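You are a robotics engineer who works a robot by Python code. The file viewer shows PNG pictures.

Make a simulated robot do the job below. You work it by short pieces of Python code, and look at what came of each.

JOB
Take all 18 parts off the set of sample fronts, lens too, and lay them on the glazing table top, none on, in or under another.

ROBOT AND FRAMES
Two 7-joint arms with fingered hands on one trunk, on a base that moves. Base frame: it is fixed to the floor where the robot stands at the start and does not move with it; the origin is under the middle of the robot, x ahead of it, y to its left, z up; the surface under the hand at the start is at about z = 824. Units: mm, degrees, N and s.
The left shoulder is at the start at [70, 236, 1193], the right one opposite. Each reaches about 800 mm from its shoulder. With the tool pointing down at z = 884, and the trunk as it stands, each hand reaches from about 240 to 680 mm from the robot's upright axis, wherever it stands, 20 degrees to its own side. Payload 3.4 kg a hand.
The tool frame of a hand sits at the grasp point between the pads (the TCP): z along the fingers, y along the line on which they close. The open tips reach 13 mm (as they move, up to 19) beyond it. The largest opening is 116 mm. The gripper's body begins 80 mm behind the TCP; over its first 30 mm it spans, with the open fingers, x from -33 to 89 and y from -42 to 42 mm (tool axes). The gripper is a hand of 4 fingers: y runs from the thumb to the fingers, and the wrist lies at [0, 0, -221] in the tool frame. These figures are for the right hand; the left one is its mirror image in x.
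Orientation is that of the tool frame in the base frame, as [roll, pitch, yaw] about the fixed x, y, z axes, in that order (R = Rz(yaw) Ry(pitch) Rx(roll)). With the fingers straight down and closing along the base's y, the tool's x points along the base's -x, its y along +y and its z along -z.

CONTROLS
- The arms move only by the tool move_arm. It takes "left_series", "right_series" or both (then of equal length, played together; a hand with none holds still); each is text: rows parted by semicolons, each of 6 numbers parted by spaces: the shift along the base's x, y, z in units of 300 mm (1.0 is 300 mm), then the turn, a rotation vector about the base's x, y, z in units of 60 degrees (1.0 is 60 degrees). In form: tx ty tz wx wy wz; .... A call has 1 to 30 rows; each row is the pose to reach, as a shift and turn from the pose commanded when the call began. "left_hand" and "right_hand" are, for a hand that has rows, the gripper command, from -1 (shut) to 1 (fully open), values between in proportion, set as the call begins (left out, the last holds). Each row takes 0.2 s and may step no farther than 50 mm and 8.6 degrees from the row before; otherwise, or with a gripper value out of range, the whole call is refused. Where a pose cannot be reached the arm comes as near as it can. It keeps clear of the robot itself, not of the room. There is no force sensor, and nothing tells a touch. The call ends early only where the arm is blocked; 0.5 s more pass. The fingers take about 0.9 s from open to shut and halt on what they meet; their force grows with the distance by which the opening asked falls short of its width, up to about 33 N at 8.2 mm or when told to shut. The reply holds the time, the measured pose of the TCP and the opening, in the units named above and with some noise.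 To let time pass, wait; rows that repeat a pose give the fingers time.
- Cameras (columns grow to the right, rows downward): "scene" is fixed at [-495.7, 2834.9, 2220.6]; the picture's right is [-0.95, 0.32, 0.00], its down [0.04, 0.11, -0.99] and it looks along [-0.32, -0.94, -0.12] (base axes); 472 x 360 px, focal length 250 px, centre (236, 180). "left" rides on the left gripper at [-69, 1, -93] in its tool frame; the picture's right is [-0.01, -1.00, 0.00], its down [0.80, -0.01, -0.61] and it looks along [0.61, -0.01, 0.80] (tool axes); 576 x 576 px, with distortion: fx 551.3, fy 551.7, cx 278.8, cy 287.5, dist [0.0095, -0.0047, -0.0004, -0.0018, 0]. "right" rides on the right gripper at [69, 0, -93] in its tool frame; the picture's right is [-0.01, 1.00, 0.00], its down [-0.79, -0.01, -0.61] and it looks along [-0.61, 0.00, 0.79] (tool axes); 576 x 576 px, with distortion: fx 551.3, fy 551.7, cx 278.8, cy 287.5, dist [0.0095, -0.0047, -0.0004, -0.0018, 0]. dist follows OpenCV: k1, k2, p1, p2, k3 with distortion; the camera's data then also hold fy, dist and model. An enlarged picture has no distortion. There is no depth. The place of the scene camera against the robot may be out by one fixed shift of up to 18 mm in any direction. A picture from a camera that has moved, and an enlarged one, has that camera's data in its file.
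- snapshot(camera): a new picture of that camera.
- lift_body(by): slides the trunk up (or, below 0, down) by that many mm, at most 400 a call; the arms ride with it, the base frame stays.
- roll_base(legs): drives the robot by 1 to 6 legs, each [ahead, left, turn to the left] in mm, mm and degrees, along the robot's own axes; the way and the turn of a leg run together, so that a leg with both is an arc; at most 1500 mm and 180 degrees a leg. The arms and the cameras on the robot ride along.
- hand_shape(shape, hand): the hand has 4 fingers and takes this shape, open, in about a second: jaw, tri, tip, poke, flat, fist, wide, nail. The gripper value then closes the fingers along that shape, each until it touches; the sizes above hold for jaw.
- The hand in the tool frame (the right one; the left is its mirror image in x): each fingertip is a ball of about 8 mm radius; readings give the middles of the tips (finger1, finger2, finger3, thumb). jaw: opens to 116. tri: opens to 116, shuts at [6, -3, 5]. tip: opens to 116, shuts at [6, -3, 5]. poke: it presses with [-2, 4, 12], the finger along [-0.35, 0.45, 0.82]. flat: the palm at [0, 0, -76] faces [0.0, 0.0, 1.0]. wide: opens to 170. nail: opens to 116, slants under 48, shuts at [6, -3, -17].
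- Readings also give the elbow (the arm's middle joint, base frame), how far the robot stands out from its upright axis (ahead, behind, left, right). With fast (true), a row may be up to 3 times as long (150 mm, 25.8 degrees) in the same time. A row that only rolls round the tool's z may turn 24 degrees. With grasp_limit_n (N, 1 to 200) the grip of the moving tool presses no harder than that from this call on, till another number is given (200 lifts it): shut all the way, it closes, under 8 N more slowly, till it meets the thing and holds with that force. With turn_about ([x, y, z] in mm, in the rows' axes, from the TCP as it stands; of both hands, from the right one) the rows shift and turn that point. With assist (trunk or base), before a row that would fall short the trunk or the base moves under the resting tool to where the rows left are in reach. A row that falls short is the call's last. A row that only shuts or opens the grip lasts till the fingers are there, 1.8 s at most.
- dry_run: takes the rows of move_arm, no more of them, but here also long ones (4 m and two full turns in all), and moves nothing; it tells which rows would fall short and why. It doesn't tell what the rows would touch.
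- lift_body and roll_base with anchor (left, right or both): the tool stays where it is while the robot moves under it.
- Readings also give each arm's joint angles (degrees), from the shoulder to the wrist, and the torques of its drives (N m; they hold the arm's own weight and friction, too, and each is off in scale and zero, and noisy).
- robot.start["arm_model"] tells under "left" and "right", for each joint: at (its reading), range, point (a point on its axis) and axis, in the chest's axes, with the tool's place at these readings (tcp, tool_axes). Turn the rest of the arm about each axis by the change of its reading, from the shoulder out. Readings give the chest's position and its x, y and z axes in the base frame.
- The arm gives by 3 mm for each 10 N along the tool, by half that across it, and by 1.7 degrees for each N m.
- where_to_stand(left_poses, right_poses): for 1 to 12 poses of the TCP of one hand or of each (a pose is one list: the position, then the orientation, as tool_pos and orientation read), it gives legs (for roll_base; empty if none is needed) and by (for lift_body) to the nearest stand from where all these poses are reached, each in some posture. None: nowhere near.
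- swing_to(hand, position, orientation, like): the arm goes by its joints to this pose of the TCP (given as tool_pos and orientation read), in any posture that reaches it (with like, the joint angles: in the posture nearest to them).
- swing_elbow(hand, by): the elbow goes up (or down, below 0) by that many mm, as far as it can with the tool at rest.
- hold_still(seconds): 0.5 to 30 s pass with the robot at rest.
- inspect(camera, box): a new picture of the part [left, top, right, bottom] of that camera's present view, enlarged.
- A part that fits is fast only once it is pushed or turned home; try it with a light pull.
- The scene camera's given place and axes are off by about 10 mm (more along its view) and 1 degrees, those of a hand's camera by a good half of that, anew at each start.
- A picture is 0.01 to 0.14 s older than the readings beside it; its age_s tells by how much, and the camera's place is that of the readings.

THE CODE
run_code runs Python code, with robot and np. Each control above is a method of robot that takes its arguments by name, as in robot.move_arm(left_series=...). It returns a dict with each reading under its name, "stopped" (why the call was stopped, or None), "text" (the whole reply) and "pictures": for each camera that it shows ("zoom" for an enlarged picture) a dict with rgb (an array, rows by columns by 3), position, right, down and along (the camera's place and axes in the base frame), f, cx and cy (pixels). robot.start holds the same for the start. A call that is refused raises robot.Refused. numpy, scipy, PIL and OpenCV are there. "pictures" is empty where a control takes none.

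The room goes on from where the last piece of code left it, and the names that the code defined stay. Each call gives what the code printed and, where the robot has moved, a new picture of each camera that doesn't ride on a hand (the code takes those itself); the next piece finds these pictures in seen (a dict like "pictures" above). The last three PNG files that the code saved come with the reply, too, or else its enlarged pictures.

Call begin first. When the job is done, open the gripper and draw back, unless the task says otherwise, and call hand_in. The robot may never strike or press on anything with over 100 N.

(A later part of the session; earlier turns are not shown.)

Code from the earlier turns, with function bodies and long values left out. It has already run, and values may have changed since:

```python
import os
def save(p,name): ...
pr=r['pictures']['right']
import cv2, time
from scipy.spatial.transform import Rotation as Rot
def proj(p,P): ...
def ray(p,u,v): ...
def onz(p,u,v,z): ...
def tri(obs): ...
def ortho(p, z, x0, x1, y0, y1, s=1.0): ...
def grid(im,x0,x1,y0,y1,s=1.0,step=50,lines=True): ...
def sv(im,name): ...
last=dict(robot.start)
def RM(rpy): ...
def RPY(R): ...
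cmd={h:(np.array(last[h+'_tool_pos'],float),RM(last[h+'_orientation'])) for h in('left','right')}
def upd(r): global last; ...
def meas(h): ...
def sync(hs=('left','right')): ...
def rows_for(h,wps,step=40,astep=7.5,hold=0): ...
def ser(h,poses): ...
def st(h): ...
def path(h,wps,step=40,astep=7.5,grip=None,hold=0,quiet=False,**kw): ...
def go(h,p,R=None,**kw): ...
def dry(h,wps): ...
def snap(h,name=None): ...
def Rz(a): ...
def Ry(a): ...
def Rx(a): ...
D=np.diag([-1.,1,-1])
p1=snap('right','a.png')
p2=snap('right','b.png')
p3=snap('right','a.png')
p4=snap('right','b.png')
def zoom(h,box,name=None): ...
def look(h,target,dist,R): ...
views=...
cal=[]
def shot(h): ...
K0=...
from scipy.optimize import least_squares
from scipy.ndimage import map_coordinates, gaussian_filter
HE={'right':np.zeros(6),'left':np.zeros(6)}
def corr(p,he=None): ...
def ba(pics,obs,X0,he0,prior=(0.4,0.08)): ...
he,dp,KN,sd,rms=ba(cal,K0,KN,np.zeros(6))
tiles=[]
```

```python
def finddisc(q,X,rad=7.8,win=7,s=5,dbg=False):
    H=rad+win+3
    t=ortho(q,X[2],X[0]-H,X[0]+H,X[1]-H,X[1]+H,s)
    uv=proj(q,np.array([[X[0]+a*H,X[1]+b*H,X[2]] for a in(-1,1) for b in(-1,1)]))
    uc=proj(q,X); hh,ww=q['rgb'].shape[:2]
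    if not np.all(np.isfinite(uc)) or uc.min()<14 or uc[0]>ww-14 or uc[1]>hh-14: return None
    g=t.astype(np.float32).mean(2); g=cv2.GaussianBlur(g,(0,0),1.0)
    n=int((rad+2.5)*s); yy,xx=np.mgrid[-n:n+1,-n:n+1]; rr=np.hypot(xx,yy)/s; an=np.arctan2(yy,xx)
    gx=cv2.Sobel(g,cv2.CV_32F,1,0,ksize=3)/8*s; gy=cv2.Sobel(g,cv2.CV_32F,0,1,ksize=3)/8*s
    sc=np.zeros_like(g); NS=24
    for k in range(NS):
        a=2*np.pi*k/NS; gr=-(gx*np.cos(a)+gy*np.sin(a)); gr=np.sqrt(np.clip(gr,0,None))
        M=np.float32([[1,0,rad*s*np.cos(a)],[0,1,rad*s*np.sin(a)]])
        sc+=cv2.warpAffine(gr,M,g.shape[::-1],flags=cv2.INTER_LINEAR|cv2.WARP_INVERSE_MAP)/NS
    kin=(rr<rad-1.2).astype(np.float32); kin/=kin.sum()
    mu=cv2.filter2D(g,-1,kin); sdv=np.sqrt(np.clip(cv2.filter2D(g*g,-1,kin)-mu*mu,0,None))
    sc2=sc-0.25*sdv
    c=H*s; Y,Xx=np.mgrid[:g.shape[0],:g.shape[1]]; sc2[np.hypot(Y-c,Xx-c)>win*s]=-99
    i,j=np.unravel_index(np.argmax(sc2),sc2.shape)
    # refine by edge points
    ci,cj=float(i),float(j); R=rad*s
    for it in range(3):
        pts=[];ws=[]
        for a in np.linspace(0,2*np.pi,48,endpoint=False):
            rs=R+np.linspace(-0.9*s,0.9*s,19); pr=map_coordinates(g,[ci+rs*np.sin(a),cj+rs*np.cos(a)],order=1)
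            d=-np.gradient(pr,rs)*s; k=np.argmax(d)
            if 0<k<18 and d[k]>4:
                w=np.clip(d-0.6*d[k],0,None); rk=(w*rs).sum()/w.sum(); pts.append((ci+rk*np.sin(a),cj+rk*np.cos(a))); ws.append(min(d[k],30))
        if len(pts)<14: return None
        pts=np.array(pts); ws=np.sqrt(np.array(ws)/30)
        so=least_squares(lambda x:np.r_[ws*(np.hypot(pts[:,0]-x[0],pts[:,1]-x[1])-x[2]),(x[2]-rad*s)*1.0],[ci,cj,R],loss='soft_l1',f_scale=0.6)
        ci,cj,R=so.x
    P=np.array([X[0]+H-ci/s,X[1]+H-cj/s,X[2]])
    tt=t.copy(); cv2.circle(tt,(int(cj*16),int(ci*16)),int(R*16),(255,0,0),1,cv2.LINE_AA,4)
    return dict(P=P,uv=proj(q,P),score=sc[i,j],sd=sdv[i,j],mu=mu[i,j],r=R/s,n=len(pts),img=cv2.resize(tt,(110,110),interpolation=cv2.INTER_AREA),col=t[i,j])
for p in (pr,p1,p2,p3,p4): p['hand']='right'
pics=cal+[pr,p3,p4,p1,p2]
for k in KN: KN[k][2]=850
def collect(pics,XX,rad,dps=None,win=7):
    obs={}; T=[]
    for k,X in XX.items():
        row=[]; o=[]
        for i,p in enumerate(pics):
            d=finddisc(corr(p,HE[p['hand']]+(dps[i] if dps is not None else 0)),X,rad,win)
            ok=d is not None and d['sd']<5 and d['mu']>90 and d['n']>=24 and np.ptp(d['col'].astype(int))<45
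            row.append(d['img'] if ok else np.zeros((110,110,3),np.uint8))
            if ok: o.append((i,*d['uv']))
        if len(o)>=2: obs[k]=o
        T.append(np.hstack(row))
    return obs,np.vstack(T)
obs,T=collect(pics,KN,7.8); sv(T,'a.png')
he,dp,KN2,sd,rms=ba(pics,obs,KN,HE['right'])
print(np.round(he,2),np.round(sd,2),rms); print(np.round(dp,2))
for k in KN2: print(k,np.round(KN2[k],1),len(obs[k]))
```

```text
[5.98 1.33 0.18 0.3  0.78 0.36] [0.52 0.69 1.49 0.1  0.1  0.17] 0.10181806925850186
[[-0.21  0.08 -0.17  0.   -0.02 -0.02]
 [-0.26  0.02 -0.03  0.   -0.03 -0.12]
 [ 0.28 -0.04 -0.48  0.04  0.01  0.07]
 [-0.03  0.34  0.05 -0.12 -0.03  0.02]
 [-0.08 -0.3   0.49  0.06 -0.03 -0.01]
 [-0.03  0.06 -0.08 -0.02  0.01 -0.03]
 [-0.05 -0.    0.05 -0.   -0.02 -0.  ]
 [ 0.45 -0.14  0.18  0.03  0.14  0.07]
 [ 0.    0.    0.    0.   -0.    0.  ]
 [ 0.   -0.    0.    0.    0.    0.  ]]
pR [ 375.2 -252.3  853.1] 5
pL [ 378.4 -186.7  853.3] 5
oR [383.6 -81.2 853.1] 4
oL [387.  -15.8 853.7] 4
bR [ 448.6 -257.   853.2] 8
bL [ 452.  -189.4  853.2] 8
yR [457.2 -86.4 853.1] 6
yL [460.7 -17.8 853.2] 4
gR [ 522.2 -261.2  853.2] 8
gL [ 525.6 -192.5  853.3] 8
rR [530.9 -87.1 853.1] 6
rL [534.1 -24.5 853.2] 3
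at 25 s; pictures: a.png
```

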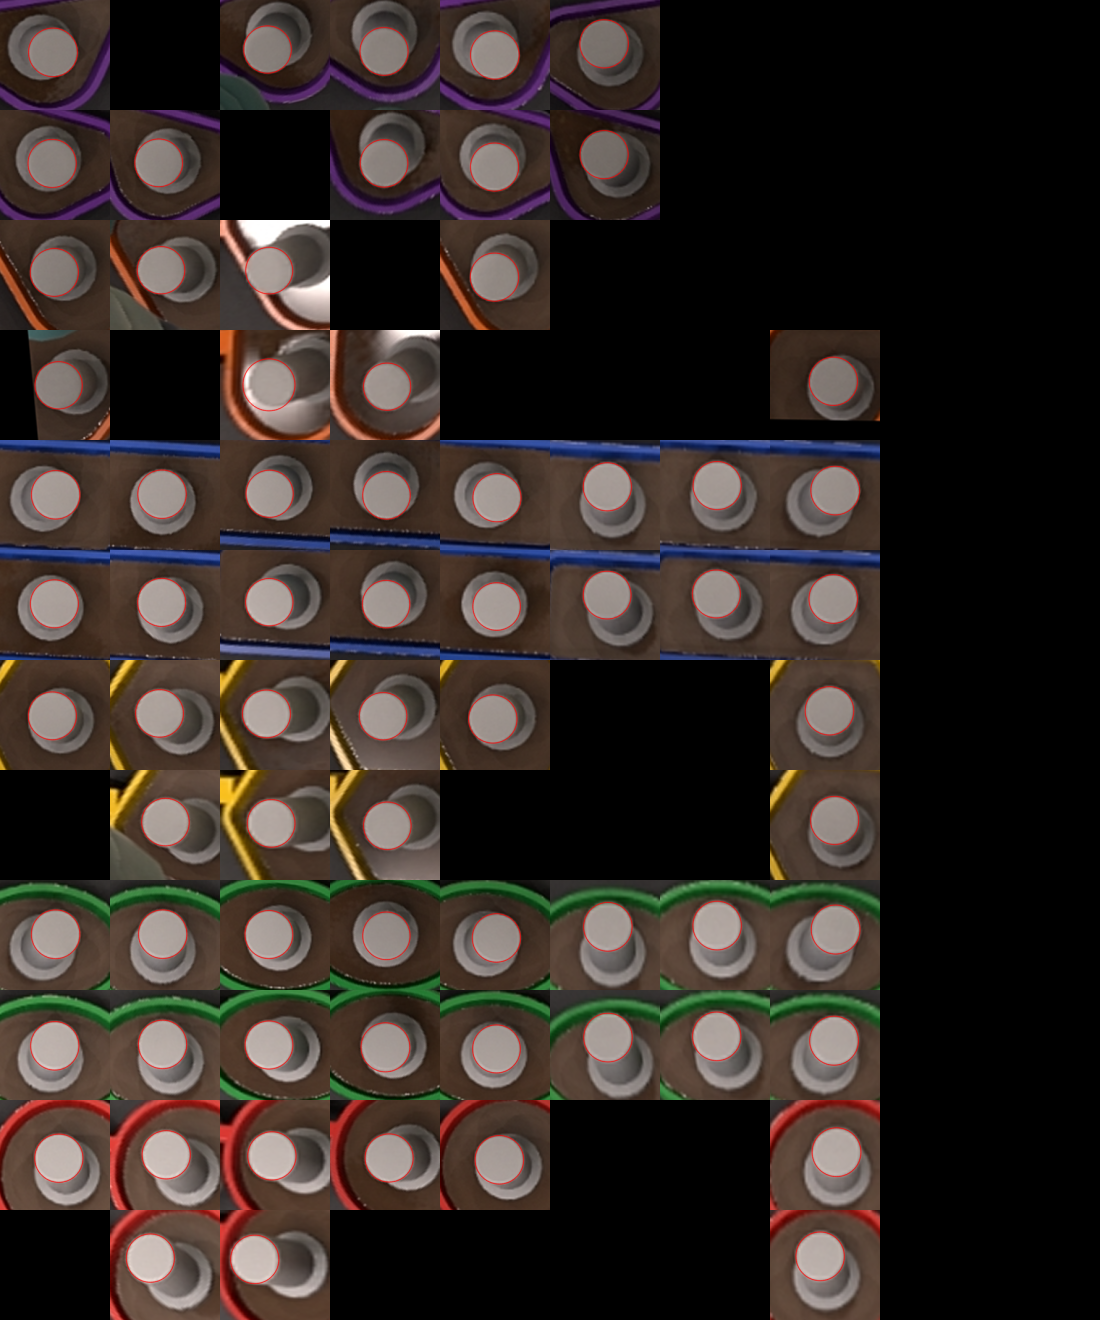

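```python
HE['right']=he; KN=KN2
cp=[corr(p,he+dp[i]) for i,p in enumerate(pics)]
angs=[np.degrees(np.arctan2(-(KN[c+'L'][0]-KN[c+'R'][0]),KN[c+'L'][1]-KN[c+'R'][1])) for c in 'pobygr']; print(np.round(angs,2))
TA=np.degrees(np.arctan2(-(KN['rL'][0]+KN['yL'][0]+KN['oL'][0]-KN['gR'][0]-KN['bR'][0]-KN['pR'][0]),KN['rL'][1]+KN['yL'][1]+KN['oL'][1]-KN['gR'][1]-KN['bR'][1]-KN['pR'][1])); print(TA)
RT=Rz(TA)
def T2B(P): return np.asarray(P,float)@RT.T
def B2T(P): return np.asarray(P,float)@RT
def tcam(q):
    q=dict(q)
    for k in('position','right','down','along'): q[k]=B2T(q[k])
    return q
for k in KN: print(k,np.round(B2T(KN[k]),1))
tp=[tcam(c) for c in cp]
def show(q,z,x0,x1,y0,y1,s,step=20,lines=False): return grid(ortho(q,z,x0,x1,y0,y1,s),x0,x1,y0,y1,s,step,lines)
sv(show(tp[7],824,540,820,-250,90,3),'a.png'); sv(show(tp[8],824,520,820,-680,-340,3),'b.png')
sv(np.hstack([show(tp[i],824,560,640,-90,-10,5,10) for i in (0,1,2,7)]),'c.png')
```

```text
[-2.82 -2.93 -2.86 -2.9  -2.82 -2.85]
-2.8707194765777526
pR [ 387.3 -233.2  853.1]
pL [ 387.3 -167.5  853.3]
oR [387.2 -61.9 853.1]
oL [387.3   3.6 853.7]
bR [ 461.  -234.2  853.2]
bL [ 460.9 -166.5  853.2]
yR [460.9 -63.4 853.1]
yL [461.    5.3 853.2]
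gR [ 534.6 -234.7  853.2]
gL [ 534.5 -166.   853.3]
rR [534.6 -60.4 853.1]
rL [534.6   2.3 853.2]
at 25 s; pictures: a.png, b.png, c.png
```

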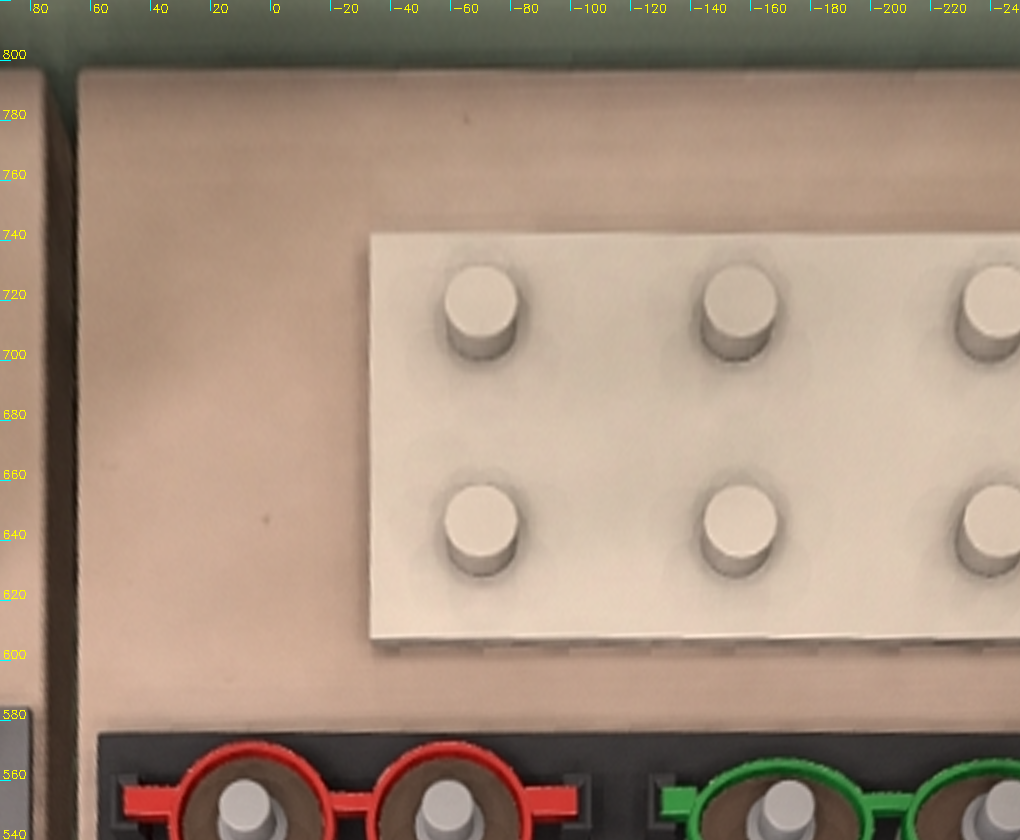

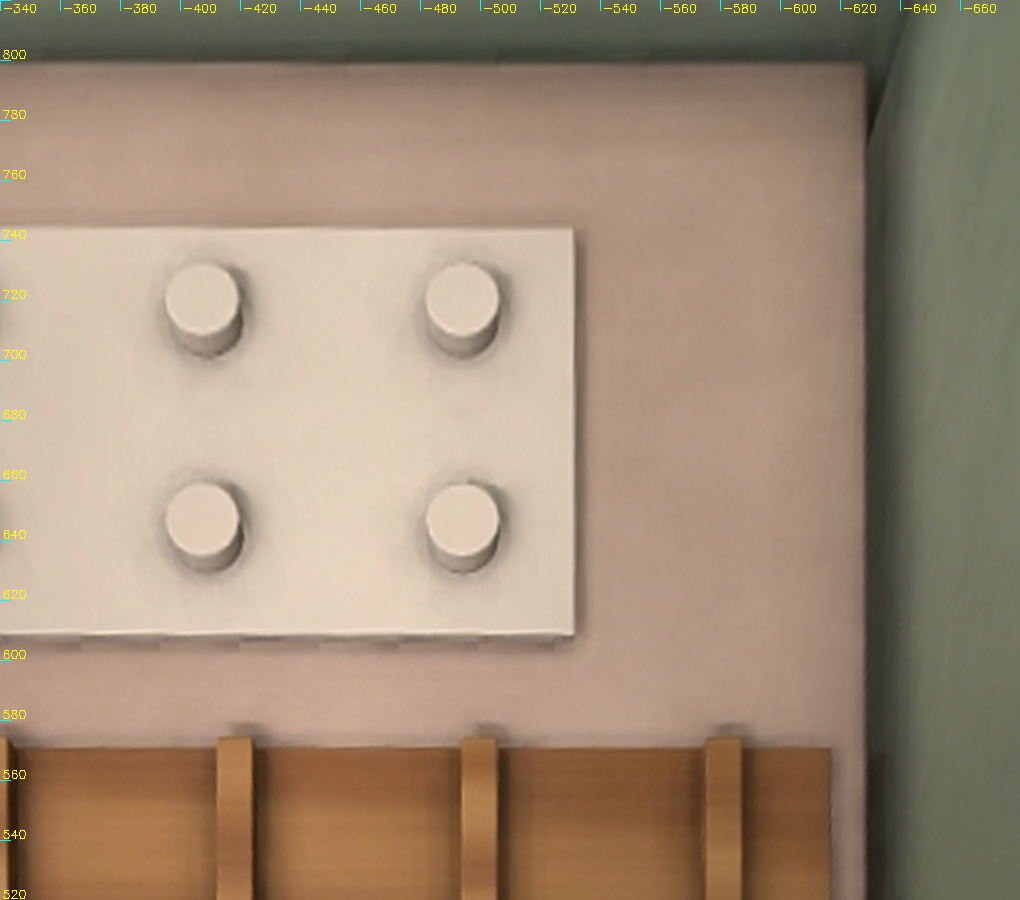

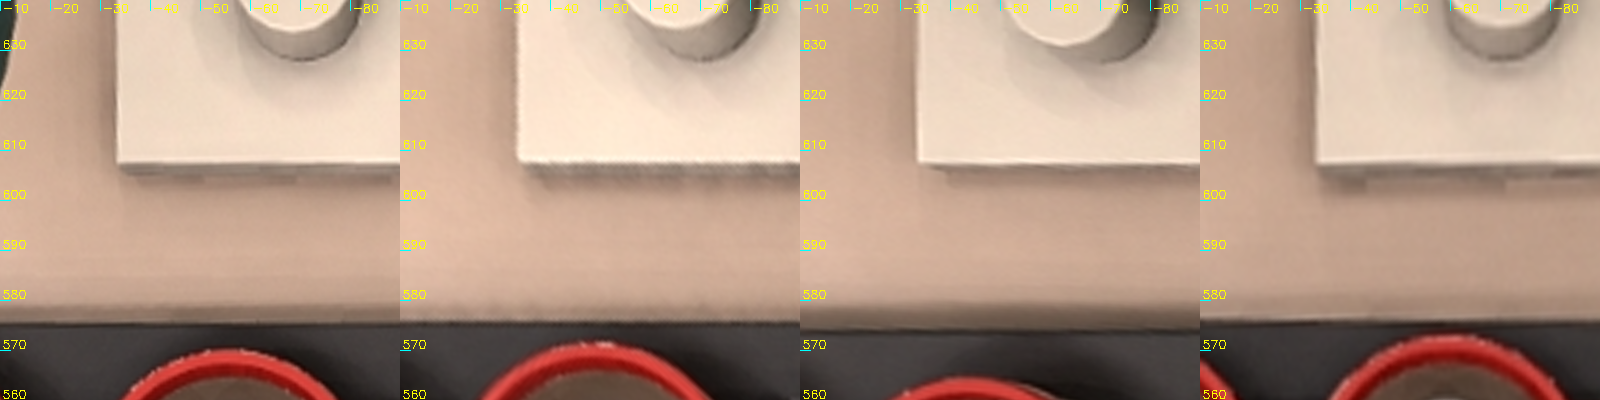

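```python
def sweep(cams,box,zs,s=3,ch=None):
    out=[]
    for z in zs:
        ims=[ortho(c,z,*box,s).astype(np.float32) for c in cams]
        gs=[]
        for im in ims:
            g=ch(im) if ch else im.mean(2)
            g=cv2.GaussianBlur(g,(0,0),1); g=g-cv2.GaussianBlur(g,(0,0),8); gs.append(g/np.linalg.norm(g))
        out.append(np.mean([ (gs[i]*gs[j]).sum() for i in range(len(gs)) for j in range(i)]))
    out=np.array(out); return zs[np.argmax(out)],out.max()
zs=np.arange(815,856,0.25)
sat=lambda im: im.max(2)-im.min(2)
print('blue rim',sweep([tp[i] for i in (0,1,2,3,4,5)],(435,490,-270,-130),zs,ch=lambda im:im[...,2]-im[...,0]))
print('yellow rim',sweep([tp[i] for i in (0,1,2,3,4,7)],(430,490,-105,-35),zs,ch=lambda im:im[...,1]-im[...,2]))
print('white corner',sweep([tp[i] for i in (0,1,2,7)],(595,622,-55,-20),zs))
print('black edge',sweep([tp[i] for i in (0,1,2,4,7)],(568,590,-130,-100),zs))
print('black corner',sweep([tp[i] for i in (2,4,5,6)],(560,590,-296,-270),zs))
print('table edge',sweep([tp[i] for i in (1,2,7)],(590,640,55,70),zs))
print('table back',sweep([tp[i] for i in (5,6,7)],(785,810,-200,-130),zs))
print('peg',sweep([tp[i] for i in (0,1,2,7)],(625,660,-175,-138),zs))
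a=ortho(tp[4],838,340,590,-310,70,3.5); b=ortho(tp[0],838,340,590,-310,70,3.5)
sv(grid(a,340,590,-310,70,3.5,20,False),'a.png')
```

```text
blue rim (np.float64(841.25), np.float32(0.9660898))
yellow rim (np.float64(841.75), np.float32(0.9501059))
white corner (np.float64(824.0), np.float32(0.9522903))
black edge (np.float64(826.75), np.float32(0.6767017))
black corner (np.float64(827.0), np.float32(0.4181312))
table edge (np.float64(818.25), np.float32(0.96404785))
table back (np.float64(820.75), np.float32(0.9473099))
peg (np.float64(832.75), np.float32(0.6842949))
at 25 s; pictures: a.png
```

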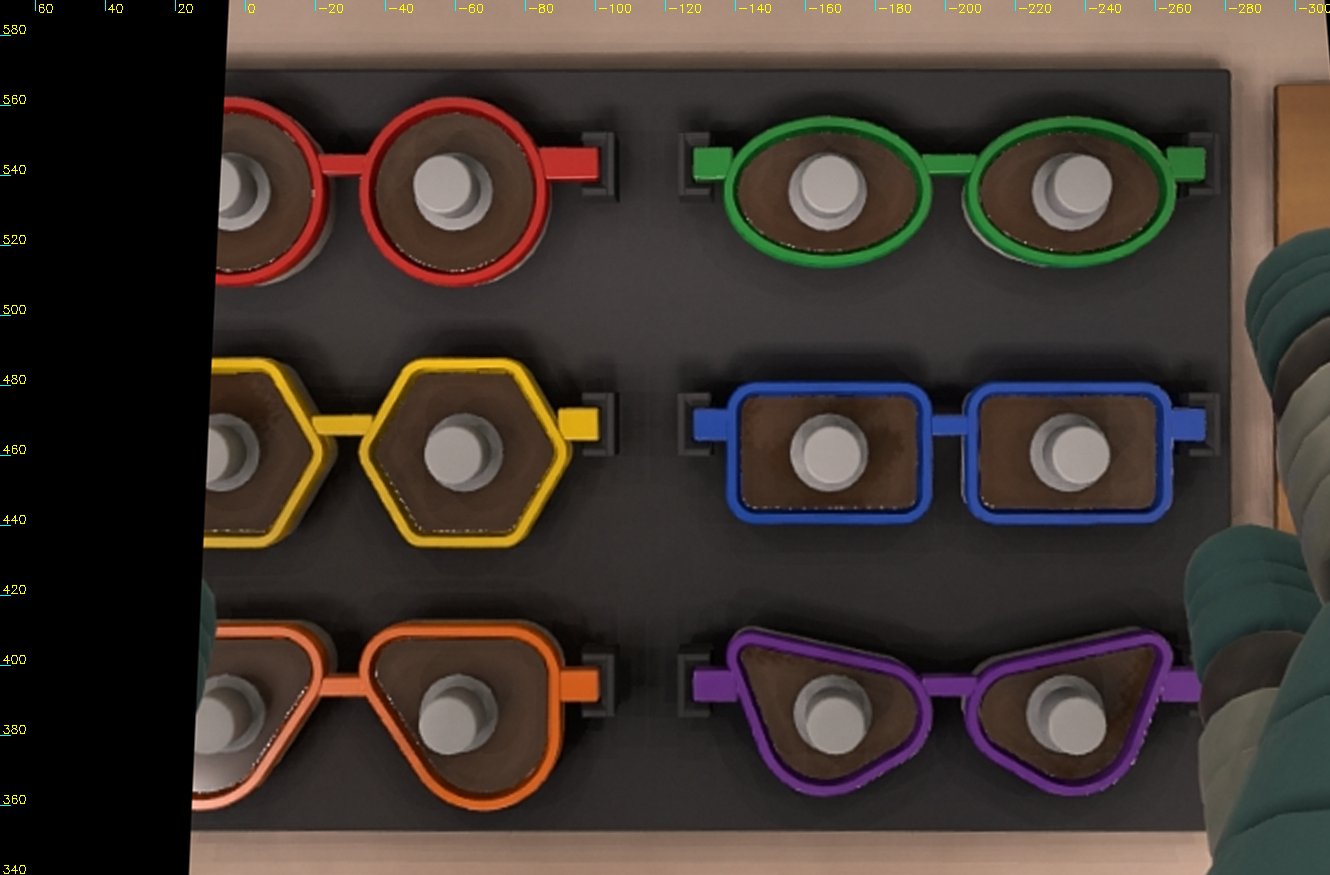

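```python
big=lambda p,box,k: cv2.resize(np.asarray(p['rgb'])[box[1]:box[3],box[0]:box[2]],None,fx=k,fy=k,interpolation=cv2.INTER_CUBIC)
def enh(im):
    f=im.astype(float); lo,hi=np.percentile(f,1),np.percentile(f,99); return np.clip((f-lo)/(hi-lo)*255,0,255).astype(np.uint8)
sv(np.hstack([enh(big(p1,(50,340,200,576),3)),enh(big(p2,(250,340,400,576),3))]),'a.png')
for s in ('tip','tri','nail'):
    r=upd(robot.hand_shape(shape=s,hand='right')); print(s,r['right_fingertips'],r['right_grip_width'])
    for g in (-0.4,-0.7,-1):
        go('right',cmd['right'][0],grip=g,hold=2,quiet=True); print('  ',g,last['right_fingertips'],last['right_grip_width'])
        if g==-0.7: globals()['im_'+s]=snap('right')['rgb']
sv(np.hstack([im_tip,im_tri,im_nail]),'b.png')
```

```text
tip [[19.4, 65.8, 5.4], [-19.2, 66.2, 5.2], [-18.2, -66.3, 4.6], [19.4, -66.4, 5.3]] 116.1
   -0.4 [[19.7, 25.2, 4.4], [-18.9, 24.9, 3.9], [-18.4, -24.9, 4.9], [19.0, -24.8, 5.1]] 34.3
   -0.7 [[19.0, 16.6, 3.7], [-18.3, 17.2, 3.6], [-18.7, -16.0, 3.8], [18.1, -17.1, 4.7]] 17.3
   -1 [[19.1, 6.7, 5.5], [-18.4, 6.1, 3.6], [-18.5, -2.6, 3.9], [19.2, -3.2, 4.1]] 0.2
tri [[18.5, 60.3, 6.5], [-18.9, 62.7, 6.8], [-19.5, -60.5, 6.4], [19.1, -61.7, 6.3]] 114.7
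   -0.4 [[19.0, 26.5, 4.8], [-19.5, 25.3, 4.0], [-19.4, -25.2, 5.6], [18.9, -24.9, 4.9]] 34.2
   -0.7 [[18.8, 15.7, 4.3], [-18.7, 15.9, 4.1], [-19.5, -16.7, 3.7], [19.0, -17.6, 3.7]] 18.4
   -1 [[19.5, 5.1, 3.6], [-19.4, 4.1, 3.3], [-18.7, -5.2, 4.2], [19.0, -4.1, 2.3]] 0.2
nail [[18.8, 61.9, 6.1], [-18.6, 57.2, 6.5], [-19.8, -56.3, 8.5], [18.8, -59.1, 6.8]] 114.5
   -0.4 [[19.1, 25.1, -17.1], [-19.1, 25.5, -16.7], [-19.1, -24.8, -16.9], [19.2, -24.5, -16.6]] 33.7
   -0.7 [[19.3, 16.3, -17.0], [-19.2, 16.9, -17.2], [-19.5, -17.2, -18.0], [18.7, -15.7, -17.0]] 16.4
   -1 [[19.5, 5.5, -18.9], [-19.2, 4.3, -18.8], [-18.9, -4.9, -19.0], [19.0, -3.8, -19.4]] 0.3
at 44 s; pictures: scene, a.png, b.png
```

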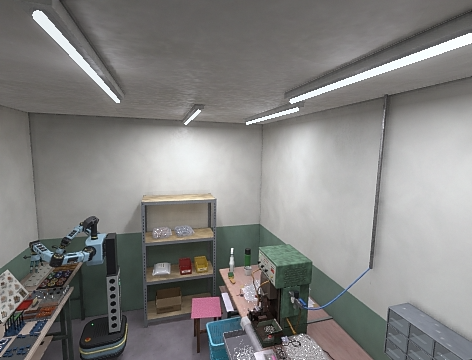

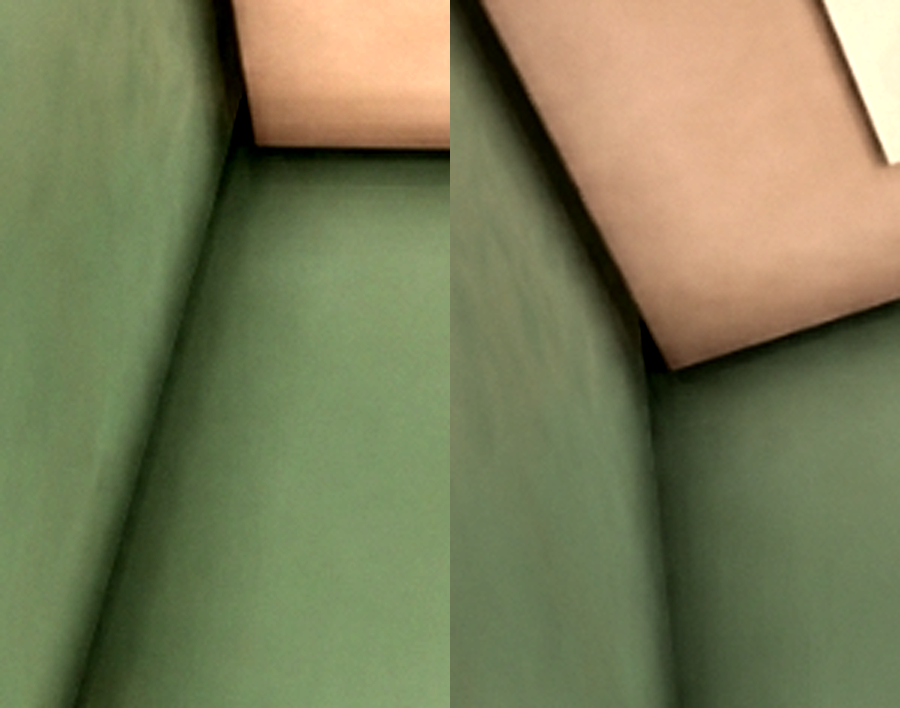

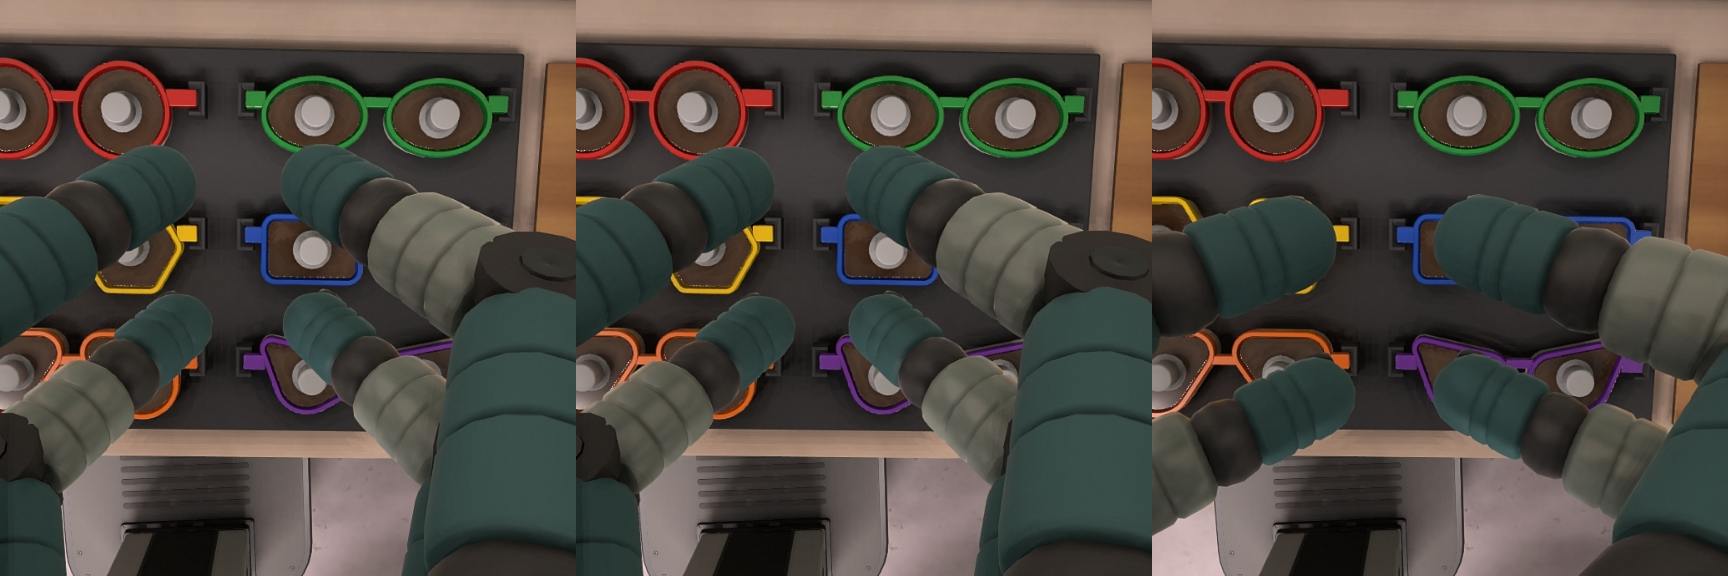

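```python
def az(q,pts):
    out=[]
    for u,v in pts:
        d=ray(q,u,v); out.append(np.degrees(np.arctan2(d[1],d[0])))
    return q['position'][:2],out
c1,a1=az(tp[8],[(50+243/3,340+98/3),(50+228/3,340+150/3),(50+150/3,340+430/3),(50+75/3,340+705/3)])
c2,a2=az(tp[9],[(250+191/3,340+320/3),(250+198/3,340+390/3),(250+228/3,340+705/3)])
print(c1,a1,c2,a2)
d1=np.array([np.cos(np.radians(np.mean(a1))),np.sin(np.radians(np.mean(a1)))]); d2=np.array([np.cos(np.radians(np.mean(a2))),np.sin(np.radians(np.mean(a2)))])
t=np.linalg.solve(np.c_[d1,-d2],c2-c1); print(c1+t[0]*d1)
print('table corner',tri([(tp[8],50+255/3,340+146/3),(tp[9],250+223/3,340+370/3)]))
# paint line on right wall seen in p2 ; left camera view for reference
for u,v in [(5,372),(163,574)]:
    d=ray(tp[9],u,v); print([np.round(tp[9]['position']+d*(yw-tp[9]['position'][1])/d[1]) for yw in(-635,-645)])
r=upd(robot.hand_shape(shape='jaw',hand='right'))
r=robot.inspect(camera='scene',box=[20,205,100,285]); save(r['pictures']['zoom'],'z1.png')
```

```text
[ 338.11981802 -496.71815642] [np.float64(-16.887238470925094), np.float64(-16.91956727600253), np.float64(-16.95910760399731), np.float64(-16.931220749987013)] [ 384.94870644 -513.91623183] [np.float64(-16.844169268169715), np.float64(-16.833430968786708), np.float64(-16.84780341581002)]
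[ 2260.47620535 -1081.66475346]
table corner (array([ 794.74583093, -627.28203934,  828.38834641]), [array([-0.8, -0.2]), array([ 0.9, -0. ])])
[array([ 449., -635., 1107.]), array([ 454., -645., 1095.])]
[array([ 557., -635., 1108.]), array([ 571., -645., 1095.])]
at 45 s; pictures: scene, z1.png
```

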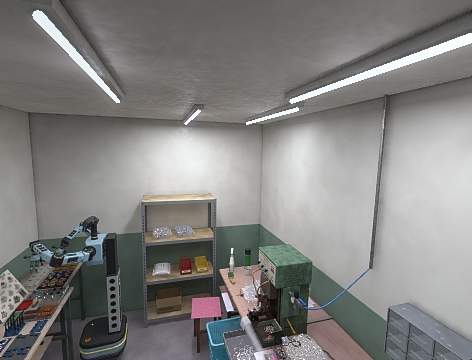

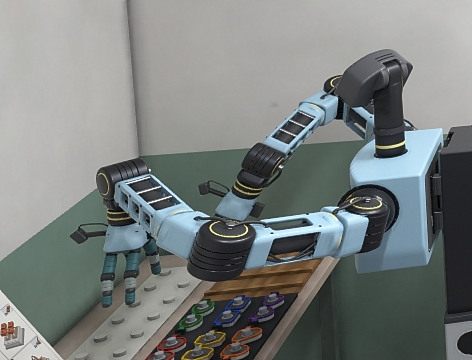

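```python
r=robot.inspect(camera='scene',box=[45,280,135,360]); save(r['pictures']['zoom'],'z1.png'); zs1=r['pictures']['zoom']
v=([250,-260,1000],Rz(20)@Ry(15)@D)
print(dry('right',[v]))
v2=([330,-200,1040],Rz(179)@Ry(30)@D)
print(dry('right',[v2]))
print(robot.where_to_stand(right_poses=[list(T2B([751,-280,840]))+list(RPY(RT@D)),list(T2B([400,-100,850]))+list(RPY(RT@D))])['text'])
print(robot.where_to_stand(left_poses=[list(T2B([751,-280,840]))+list(RPY(RT@Rz(180)@D)),list(T2B([400,-100,850]))+list(RPY(RT@Rz(180)@D))])['text'])
```

```text
every row is in reach
right fingertips at the last pose, as now bent (base frame): [[210.0, -208.0, 1001.0], [244.0, -196.0, 991.0], [287.0, -312.0, 991.0], [253.0, -327.0, 1002.0]]
right hand would fall short: row 1 (row 1: joint 4 at its end (1 is at the shoulder); short by 80.0 mm and 0.0 degrees; the last pose is in reach with the trunk moved by -150.0 mm; with assist the robot looks for a place from which the rows are in reach)
right fingertips at the last pose, as now bent (base frame): [[348.0, -262.0, 1046.0], [315.0, -262.0, 1027.0], [317.0, -138.0, 1027.0], [350.0, -136.0, 1047.0]]
legs: [[225.0, -300.0, 0.0], [0.0, 0.0, 15.0]]
by: 0.0
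legs: [[300.0, -300.0, 0.0], [0.0, 0.0, -15.0]]
by: 100.0
at 45 s; pictures: scene, z1.png
```

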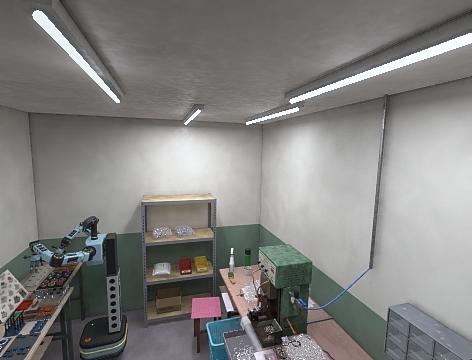

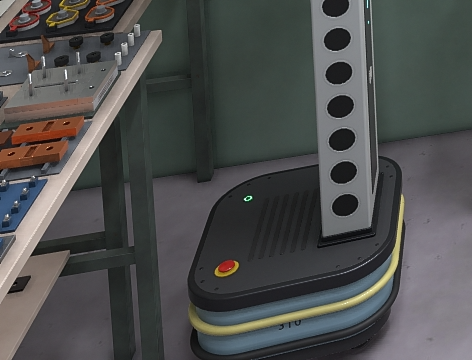

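```python
w=[([440,-230,1040],Rz(100)@Ry(5)@D),([300,-300,1040],Rz(60)@D),([240,-300,1000],Rz(50)@Ry(5)@D)]
print(dry('right',w))
path('right',w); print(last['right_elbow'],last['stands out'])
q1=shot('right'); save(q1,'a.png')
```

```text
right hand would fall short: row 3 (row 3: joint 4 at its end (1 is at the shoulder); short by 60.0 mm and 9.0 degrees; the last pose is in reach with the trunk moved by -150.0 mm; with assist the robot looks for a place from which the rows are in reach)
right fingertips at the last pose, as now bent (base frame): [[180.0, -275.0, 998.0], [204.0, -246.0, 994.0], [299.0, -326.0, 994.0], [276.0, -356.0, 999.0]]
!! stopped None err 60.6 9.2
time_s: 48.7
left_tool_pos: [480.1, 230.4, 1126.7]
left_orientation: [179.9, -0.2, -179.9]
left_grip_width: 115.7
left_shape: jaw
left_fingertips: [[-18.6, 66.0, 4.6], [18.9, 65.8, 4.8], [18.9, -65.6, 4.1], [-19.0, -65.8, 4.9]]
left_joint angles: [105.7, 49.5, -84.4, 94.9, -77.9, 106.5, -42.4]
left_joint torques: [11.58, -0.58, 5.87, -1.51, -0.14, -0.04, 0.27]
left_elbow: [260.1, 425.8, 1260.1]
right_tool_pos: [290.5, -299.0, 1033.4]
right_orientation: [179.5, -1.1, -121.6]
right_grip_width: 116.1
right_shape: jaw
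right_fingertips: [[18.3, 65.9, 4.8], [-18.9, 66.1, 5.2], [-19.8, -66.3, 4.9], [
right [290.5, -299.0, 1033.4] [179.5, -1.1, -121.6] w 116.1 q [127.6, 94.6, -113.6, 144.0, -80.0, 101.4, 82.8] t 48.7
[79.7, -508.8, 1195.1] [575.0, 263.0, 493.0, 577.0]
at 49 s; pictures: scene, a.png
```

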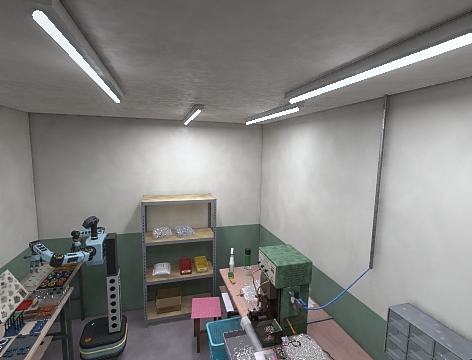

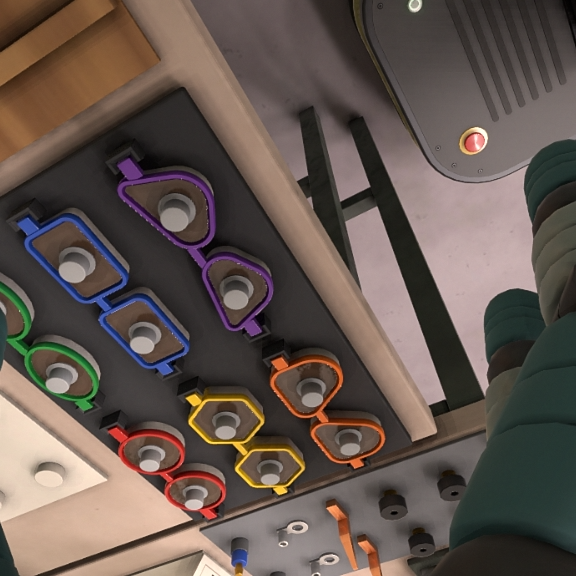

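```python
q=tcam(corr(q1))
for n,(u,v),z in [('leg1 a',(300,112),0),('leg1 b',(313,105),0),('leg2 a',(349,121),0),('leg2 b',(362,116),0),('tab corner',(437,435),821.5),('tab front',(200,20),821.5),('base front',(353,0),250),('base front',(400,120),250),('base corner',(440,172),250),('base left',(520,172),250)]:
    print(n,np.round(onz(q,u,v,z)))
AM=robot.start['arm_model']
def fk(h,qd):
    m=AM[h]; T=np.eye(4); pts=[]; axes=[]
    for i in range(7):
        p=np.array(m['point'][i]); a=np.array(m['axis'][i]); a=a/np.linalg.norm(a)
        pts.append(T[:3,:3]@p+T[:3,3]); axes.append(T[:3,:3]@a)
        R=Rot.from_rotvec(a*np.radians(qd[i]-m['at'][i])).as_matrix(); M=np.eye(4); M[:3,:3]=R; M[:3,3]=p-R@p; T=T@M
    return T[:3,:3]@np.array(m['tcp'])+T[:3,3],T[:3,:3]@np.array(m['tool_axes']).T,np.array(pts),np.array(axes)
for h in('left','right'):
    p,R,pts,ax=fk(h,last[h+'_joint angles']); C=np.array(last['chest axes']).T; c=np.array(last['chest position'])
    print(h,np.round(C@p+c,1),last[h+'_tool_pos'],np.round(RPY(C@R),1),np.round(C@pts[3]+c),last[h+'_elbow'])
    print(np.round(fk(h,[90,0,0,2,0,0,0])[2]))
print(last['chest position'],last['robot x, y, heading'],last['trunk travel left (down, up)'])
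```

```text
leg1 a [390.  21.   0.]
leg1 b [360.  22.   0.]
leg2 a [310.  88.   0.]
leg2 b [282.  92.   0.]
tab corner [328.  64. 822.]
tab front [ 323. -309.  822.]
base front [ 221. -164.  250.]
base front [227.  33. 250.]
base corner [201. 152. 250.]
base left [ 80. 221. 250.]
left [ 474.3  231.1 1128.4] [478.8, 229.9, 1127.6] [180.   -0.  179.9] [ 259.  426. 1258.] [260.1, 425.8, 1260.1]
[[ 67. 171.   0.]
 [ 67. 238.   0.]
 [149. 238.   0.]
 [340. 238.  29.]
 [438. 238.   4.]
 [644. 238.  12.]
 [699. 238.  14.]]
right [ 284.9 -299.9 1034.5] [288.6, -300.8, 1034.8] [ 179.7   -1.  -121.7] [  79. -511. 1196.] [79.7, -508.8, 1195.1]
[[  67. -168.    0.]
 [  67. -235.    1.]
 [ 149. -235.    1.]
 [ 340. -235.   30.]
 [ 438. -235.    5.]
 [ 644. -234.   13.]
 [ 699. -235.   15.]]
[1.3, -1.3, 1201.5] [1.0, -4.6, -0.1] [-708.0, 232.0]
at 49 s; pictures: none, as the robot has not moved
```

```python
tp.append(q)
def edge(cams,axis,pos,rng,z,w=5):
    out=[]
    for c in cams:
        a=np.linspace(pos-w,pos+w,101); b=np.linspace(*rng,30)
        A,B=np.meshgrid(a,b); P=np.stack([A,B,np.full_like(A,z)] if axis==0 else [B,A,np.full_like(A,z)],-1)
        uv=proj(c,P)
        if not np.all(np.isfinite(uv)) or uv.min()<1 or uv.max()>574: out.append(None); continue
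        pr_=np.stack([map_coordinates(np.asarray(c['rgb'])[...,k].astype(float),[uv[...,1],uv[...,0]],order=1).mean(0) for k in range(3)],1)
        g=np.linalg.norm(np.gradient(gaussian_filter(pr_,(2,0)),axis=0),axis=1); out.append(round(float(a[np.argmax(g)]),1))
    return out
print('table back',edge(tp,0,799,(-200,-150),821.5),edge(tp,0,799,(-600,-560),821.5))
print('table left',edge(tp,1,64,(600,640),821.5))
print('table right',edge(tp,1,-628,(600,700),821.5))
print('white back',edge(tp,0,742,(-140,-100),824),edge(tp,0,742,(-520,-480),824))
print('white front',edge(tp,0,607,(-140,-100),824),edge(tp,0,607,(-520,-480),824))
print('white l/r',edge(tp,1,-33,(615,640),824),edge(tp,1,-531,(615,700),824))
print('black back',edge(tp,0,573,(-130,-105),827),'right',edge(tp,1,-285,(490,510),827),'left',edge(tp,1,57,(490,510),827))
print('wood back',edge(tp,0,570,(-320,-300),824),edge(tp,0,570,(-560,-520),824))
HUE={'r':(0,8),'o':(11,6),'y':(24,8),'g':(64,20),'b':(113,12),'p':(141,12)}
FC={c:(B2T(KN[c+'L'])+B2T(KN[c+'R']))/2 for c in HUE}
S=5
def cmask(im,c):
    h=cv2.cvtColor(im,cv2.COLOR_RGB2HSV).astype(int); dh=np.abs((h[...,0]-HUE[c][0]+90)%180-90)
    return (dh<=HUE[c][1])&(h[...,1]>(150 if c in 'roy' else 95))&(h[...,2]>(95 if c in 'o' else 45))
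FM={}; tiles=[]
for c in HUE:
    X=FC[c]; box=(X[0]-32,X[0]+32,X[1]-78,X[1]+78)
    ms=[]
    for i in (0,4,1,3):
        im=ortho(tp[i],841.5,*box,S); m=cmask(im,c); m=m[:319,:779]; m=np.pad(m,((0,0),(0,2)))
        half=m[:,390:] if c in 'roy' else m[:,:391][:,::-1]
        ms.append(half)
    v=np.sum(ms,0)>=3 if c not in 'p' else np.sum(ms,0)>=3
    FM[c]=np.hstack([v[:,::-1],v[:,1:]]); tiles.append((FM[c]*255).astype(np.uint8))
sv(np.vstack([np.hstack(tiles[:2]),np.hstack(tiles[2:4]),np.hstack(tiles[4:])]),'a.png')
```

```text
table back [None, None, None, None, None, 799.4, 799.8, 799.5, 802.6, None, None] [None, None, None, None, None, None, None, None, 801.4, 800.5, None]
table left [None, 62.6, 62.0, None, None, None, None, 65.0, None, None, 61.6]
table right [None, None, None, None, None, None, None, None, -628.7, -630.7, None]
white back [None, 742.6, None, None, None, 742.5, 742.5, 742.3, None, None, None] [None, None, None, None, None, 742.3, 741.6, None, 743.8, 742.5, None]
white front [607.5, 607.5, 607.3, 607.4, None, 607.7, 607.5, 607.5, None, None, 607.8] [None, None, None, None, None, None, 607.2, None, 608.8, 607.3, None]
white l/r [-33.3, -33.4, -33.4, None, None, -34.6, -37.5, -33.3, None, None, -33.9] [None, None, None, None, None, None, None, None, -531.2, -533.3, None]
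black back [574.1, 574.1, 573.5, 572.1, 573.7, 574.2, 574.1, 574.3, None, None, 575.0] right [None, -286.0, None, -286.1, -286.4, -286.1, -286.4, None, -288.9, None, None] left [None, 57.6, 58.1, None, None, None, None, 56.7, None, None, 58.3]
wood back [None, None, None, None, None, 569.3, 569.9, None, 571.1, None, None] [None, None, None, None, None, None, None, None, 570.8, 570.0, None]
at 49 s; pictures: a.png
```

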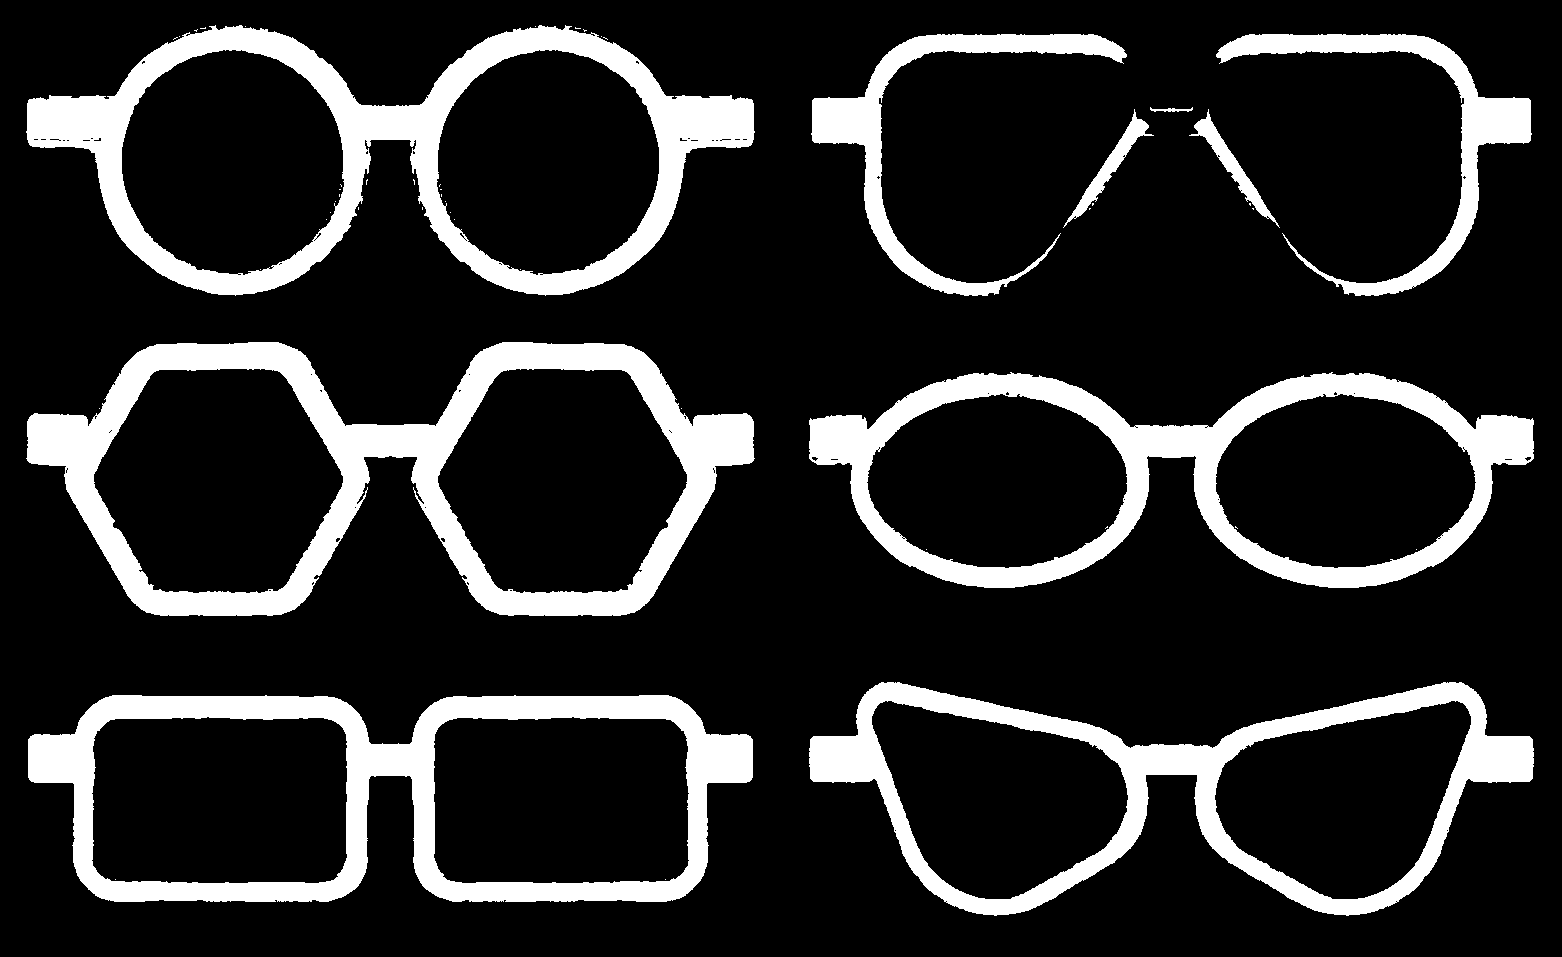

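```python
from scipy.optimize import minimize
from scipy.spatial import ConvexHull
M=72; TH=np.arange(M)*2*np.pi/M; NV=np.c_[np.cos(TH),np.sin(TH)]
def hull(P): P=np.asarray(P,float); return P[ConvexHull(P).vertices]
def rect(x0,x1,y0,y1): return np.array([[x0,y0],[x1,y0],[x1,y1],[x0,y1]],float)
EYE={};LENS={};HALF={}
for c in HUE:
    m=FM[c][:,390:].copy()  # the -y half
    if c=='o':
        X=FC[c]; m=cmask(ortho(tp[4],841.5,X[0]-32,X[0]+32,X[1]-78,X[1]+78,S),c)[:319,390:779]|m[:,:389]
    ii,jj=np.nonzero(cv2.morphologyEx(m.astype(np.uint8),cv2.MORPH_OPEN,np.ones((5,5),np.uint8)))
    x=32-ii/S; y=-jj/S
    keep=~((x>2.5)&(x<14)&((y<-56)|(y>-9)))
    E=hull(np.c_[x,y][keep]); EYE[c]=E
    HALF[c]=(B2T(KN[c+'L'])[1]-B2T(KN[c+'R'])[1])/2
    im=np.zeros((640,780),np.uint8); cv2.fillPoly(im,[np.round(np.c_[-E[:,1]*10,(32-E[:,0])*10]).astype(np.int32)],255)
    dt=cv2.distanceTransform(im,cv2.DIST_L2,5); ii,jj=np.nonzero(dt>34)
    L=hull(np.c_[32-ii/10,-jj/10+HALF[c]]); LENS[c+'R']=L; LENS[c+'L']=L*[1,-1]
    print(c,'eye',np.round(E.min(0),1),np.round(E.max(0),1),'lens',np.round(L.min(0),1),np.round(L.max(0),1),round(HALF[c],1))
SH={k:[v] for k,v in LENS.items()}
for c in HUE: SH[c]=[EYE[c],EYE[c]*[1,-1],rect(3.5,12.5,-72.5,72.5)]
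OBS=[rect(607.4,742.4,-531.5,-33.4),rect(300,574,-286.3,57.6),rect(300,570,-620,-280),rect(300,572,40,70),rect(300,568,-640,-600)]
EDG=dict(xmax=799.5,ymax=63.5,ymin=-628.7)
names=list(SH); owner=np.concatenate([[i]*len(SH[n]) for i,n in enumerate(names)]); NP=len(owner)
H0=np.array([(P@NV.T).max(0) for n in names for P in SH[n]]); HO=np.array([(P@NV.T).max(0) for P in OBS])
def drawlay(X,A,name,s=2):
    im=np.full((300*s,740*s,3),(200,170,150),np.uint8); f=lambda P: np.round(np.c_[(90-P[:,1])*s,(830-P[:,0])*s]*16).astype(np.int32)
    for P in OBS: cv2.fillPoly(im,[f(P)],(90,90,90),cv2.LINE_AA,4)
    cv2.polylines(im,[f(rect(300,799.5,-628.7,63.5))],True,(0,0,0),1,cv2.LINE_AA,4)
    col=dict(r=(220,0,0),o=(255,130,0),y=(240,230,0),g=(0,160,0),b=(0,60,230),p=(140,0,180))
    for i,n in enumerate(names):
        R=Rz(A[i])[:2,:2]
        for P in SH[n]: cv2.fillPoly(im,[f(P@R.T+X[i])],col[n[0]],cv2.LINE_AA,4)
        cv2.putText(im,n,tuple((f(X[i][None])[0]//16-[10,-4]).tolist()),0,0.5,(0,0,0),1)
    sv(im,name)
src='''
import numpy as np
from scipy.optimize import minimize
def solve(X,A,d,do,H0,HO,owner,NV,it=60):
    M=len(NV); H=np.array([np.roll(H0[p],int(round(A[owner[p]]*M/360))) for p in range(len(owner))]); Hn=np.roll(H,M//2,1)
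    big=np.bincount(owner)>1; rad=np.where(big,74,31)[owner]
    C=X[owner]; dd=np.linalg.norm(C[:,None]-C[None],axis=2)
    I,J=np.nonzero((owner[:,None]<owner[None])&(dd<rad[:,None]+rad[None]+70)); HS=H[I]+Hn[J]; oi=owner[I]; oj=owner[J]
    HS2=(HO[None]+Hn[:,None]).reshape(-1,M); o2=np.repeat(owner,len(HO)); n=len(X)
    def f(x,per=False):
        X=x.reshape(-1,2); P=X@NV.T; G=np.zeros_like(X)
        s=P[oj]-P[oi]-HS; k=s.argmax(1); v=np.maximum(d-s[np.arange(len(k)),k],0); g=2*v[:,None]*NV[k]
        s2=P[o2]-HS2; k2=s2.argmax(1); v2=np.maximum(do-s2[np.arange(len(k2)),k2],0); g2=2*v2[:,None]*NV[k2]
        a=np.maximum(X[owner,0]+H[:,0]-799.0,0); b=np.maximum(X[owner,1]+H[:,M//4]-63.0,0); c=np.maximum(-628.2-X[owner,1]+H[:,3*M//4],0)
        if per: return np.bincount(oi,v*v,n)+np.bincount(oj,v*v,n)+np.bincount(o2,v2*v2,n)+np.bincount(owner,a*a+b*b+c*c,n)
        for ax in(0,1): G[:,ax]=np.bincount(oi,g[:,ax],n)-np.bincount(oj,g[:,ax],n)-np.bincount(o2,g2[:,ax],n)
        G[:,0]+=np.bincount(owner,2*a,n); G[:,1]+=np.bincount(owner,2*(b-c),n)
        return v@v+v2@v2+a@a+b@b+c@c,G.ravel()
    r=minimize(f,X.ravel(),jac=True,method='L-BFGS-B',bounds=[(x-35,x+35) for x in X.ravel()],options=dict(maxiter=it,ftol=1e-5))
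    return r.x.reshape(-1,2),r.fun,f(r.x,True)
'''
exec(src)
L0={'r':(771,-107,0),'y':(771,-256,0),'o':(771,-405,0),'p':(771,-554,0),'g':(645,-555,90),'b':(645,-606,90),
'bL':(589,-330,0),'bR':(589,-390,0),'gL':(589,-450,0),'gR':(589,-510,0),
'rL':(772,39,0),'rR':(772,-9,0),'yL':(715,39,90),'yR':(715,-9,90),'oL':(660,39,90),'oR':(660,-9,90),'pL':(603,39,90),'pR':(603,-9,90)}
X=np.array([L0[n][:2] for n in names],float); A=np.array([L0[n][2] for n in names],float)
t0=time.time(); X,e,per=solve(X,A,4,2,H0,HO,owner,NV); print(e,time.time()-t0,dict(zip(names,np.round(per,1)))); drawlay(X,A,'a.png'); print(os.cpu_count())
```

```text
r eye [-26.8 -61.2] [26.8 -4. ] lens [-23.4 -26.1] [23.4 24. ] 31.4
o eye [-27.4 -61.6] [26.  -4.8] lens [-24.  -25.4] [22.6 24.5] 32.8
y eye [-27.2 -65. ] [27.4 -4.4] lens [-23.8 -27.2] [24.  26.6] 34.4
g eye [-21.6 -64. ] [21.2 -4.6] lens [-18.2 -26.2] [17.8 26.4] 34.4
b eye [-20.6 -63.4] [20.6 -4.4] lens [-17.2 -26.2] [17.2 26. ] 33.8
p eye [-23.2 -62.8] [23.2 -4.8] lens [-19.8 -26.6] [19.8 24.6] 32.8
21.007166941826547 0.03232717514038086 {'rR': np.float64(0.5), 'rL': np.float64(0.3), 'oR': np.float64(2.0), 'oL': np.float64(1.7), 'yR': np.float64(6.2), 'yL': np.float64(6.0), 'gR': np.float64(3.4), 'gL': np.float64(3.4), 'bR': np.float64(0.5), 'bL': np.float64(0.5), 'pR': np.float64(0.2), 'pL': np.float64(0.0), 'r': np.float64(0.4), 'o': np.float64(0.3), 'y': np.float64(0.3), 'g': np.float64(0.0), 'b': np.float64(0.0), 'p': np.float64(0.3)}
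2
at 49 s; pictures: a.png
```

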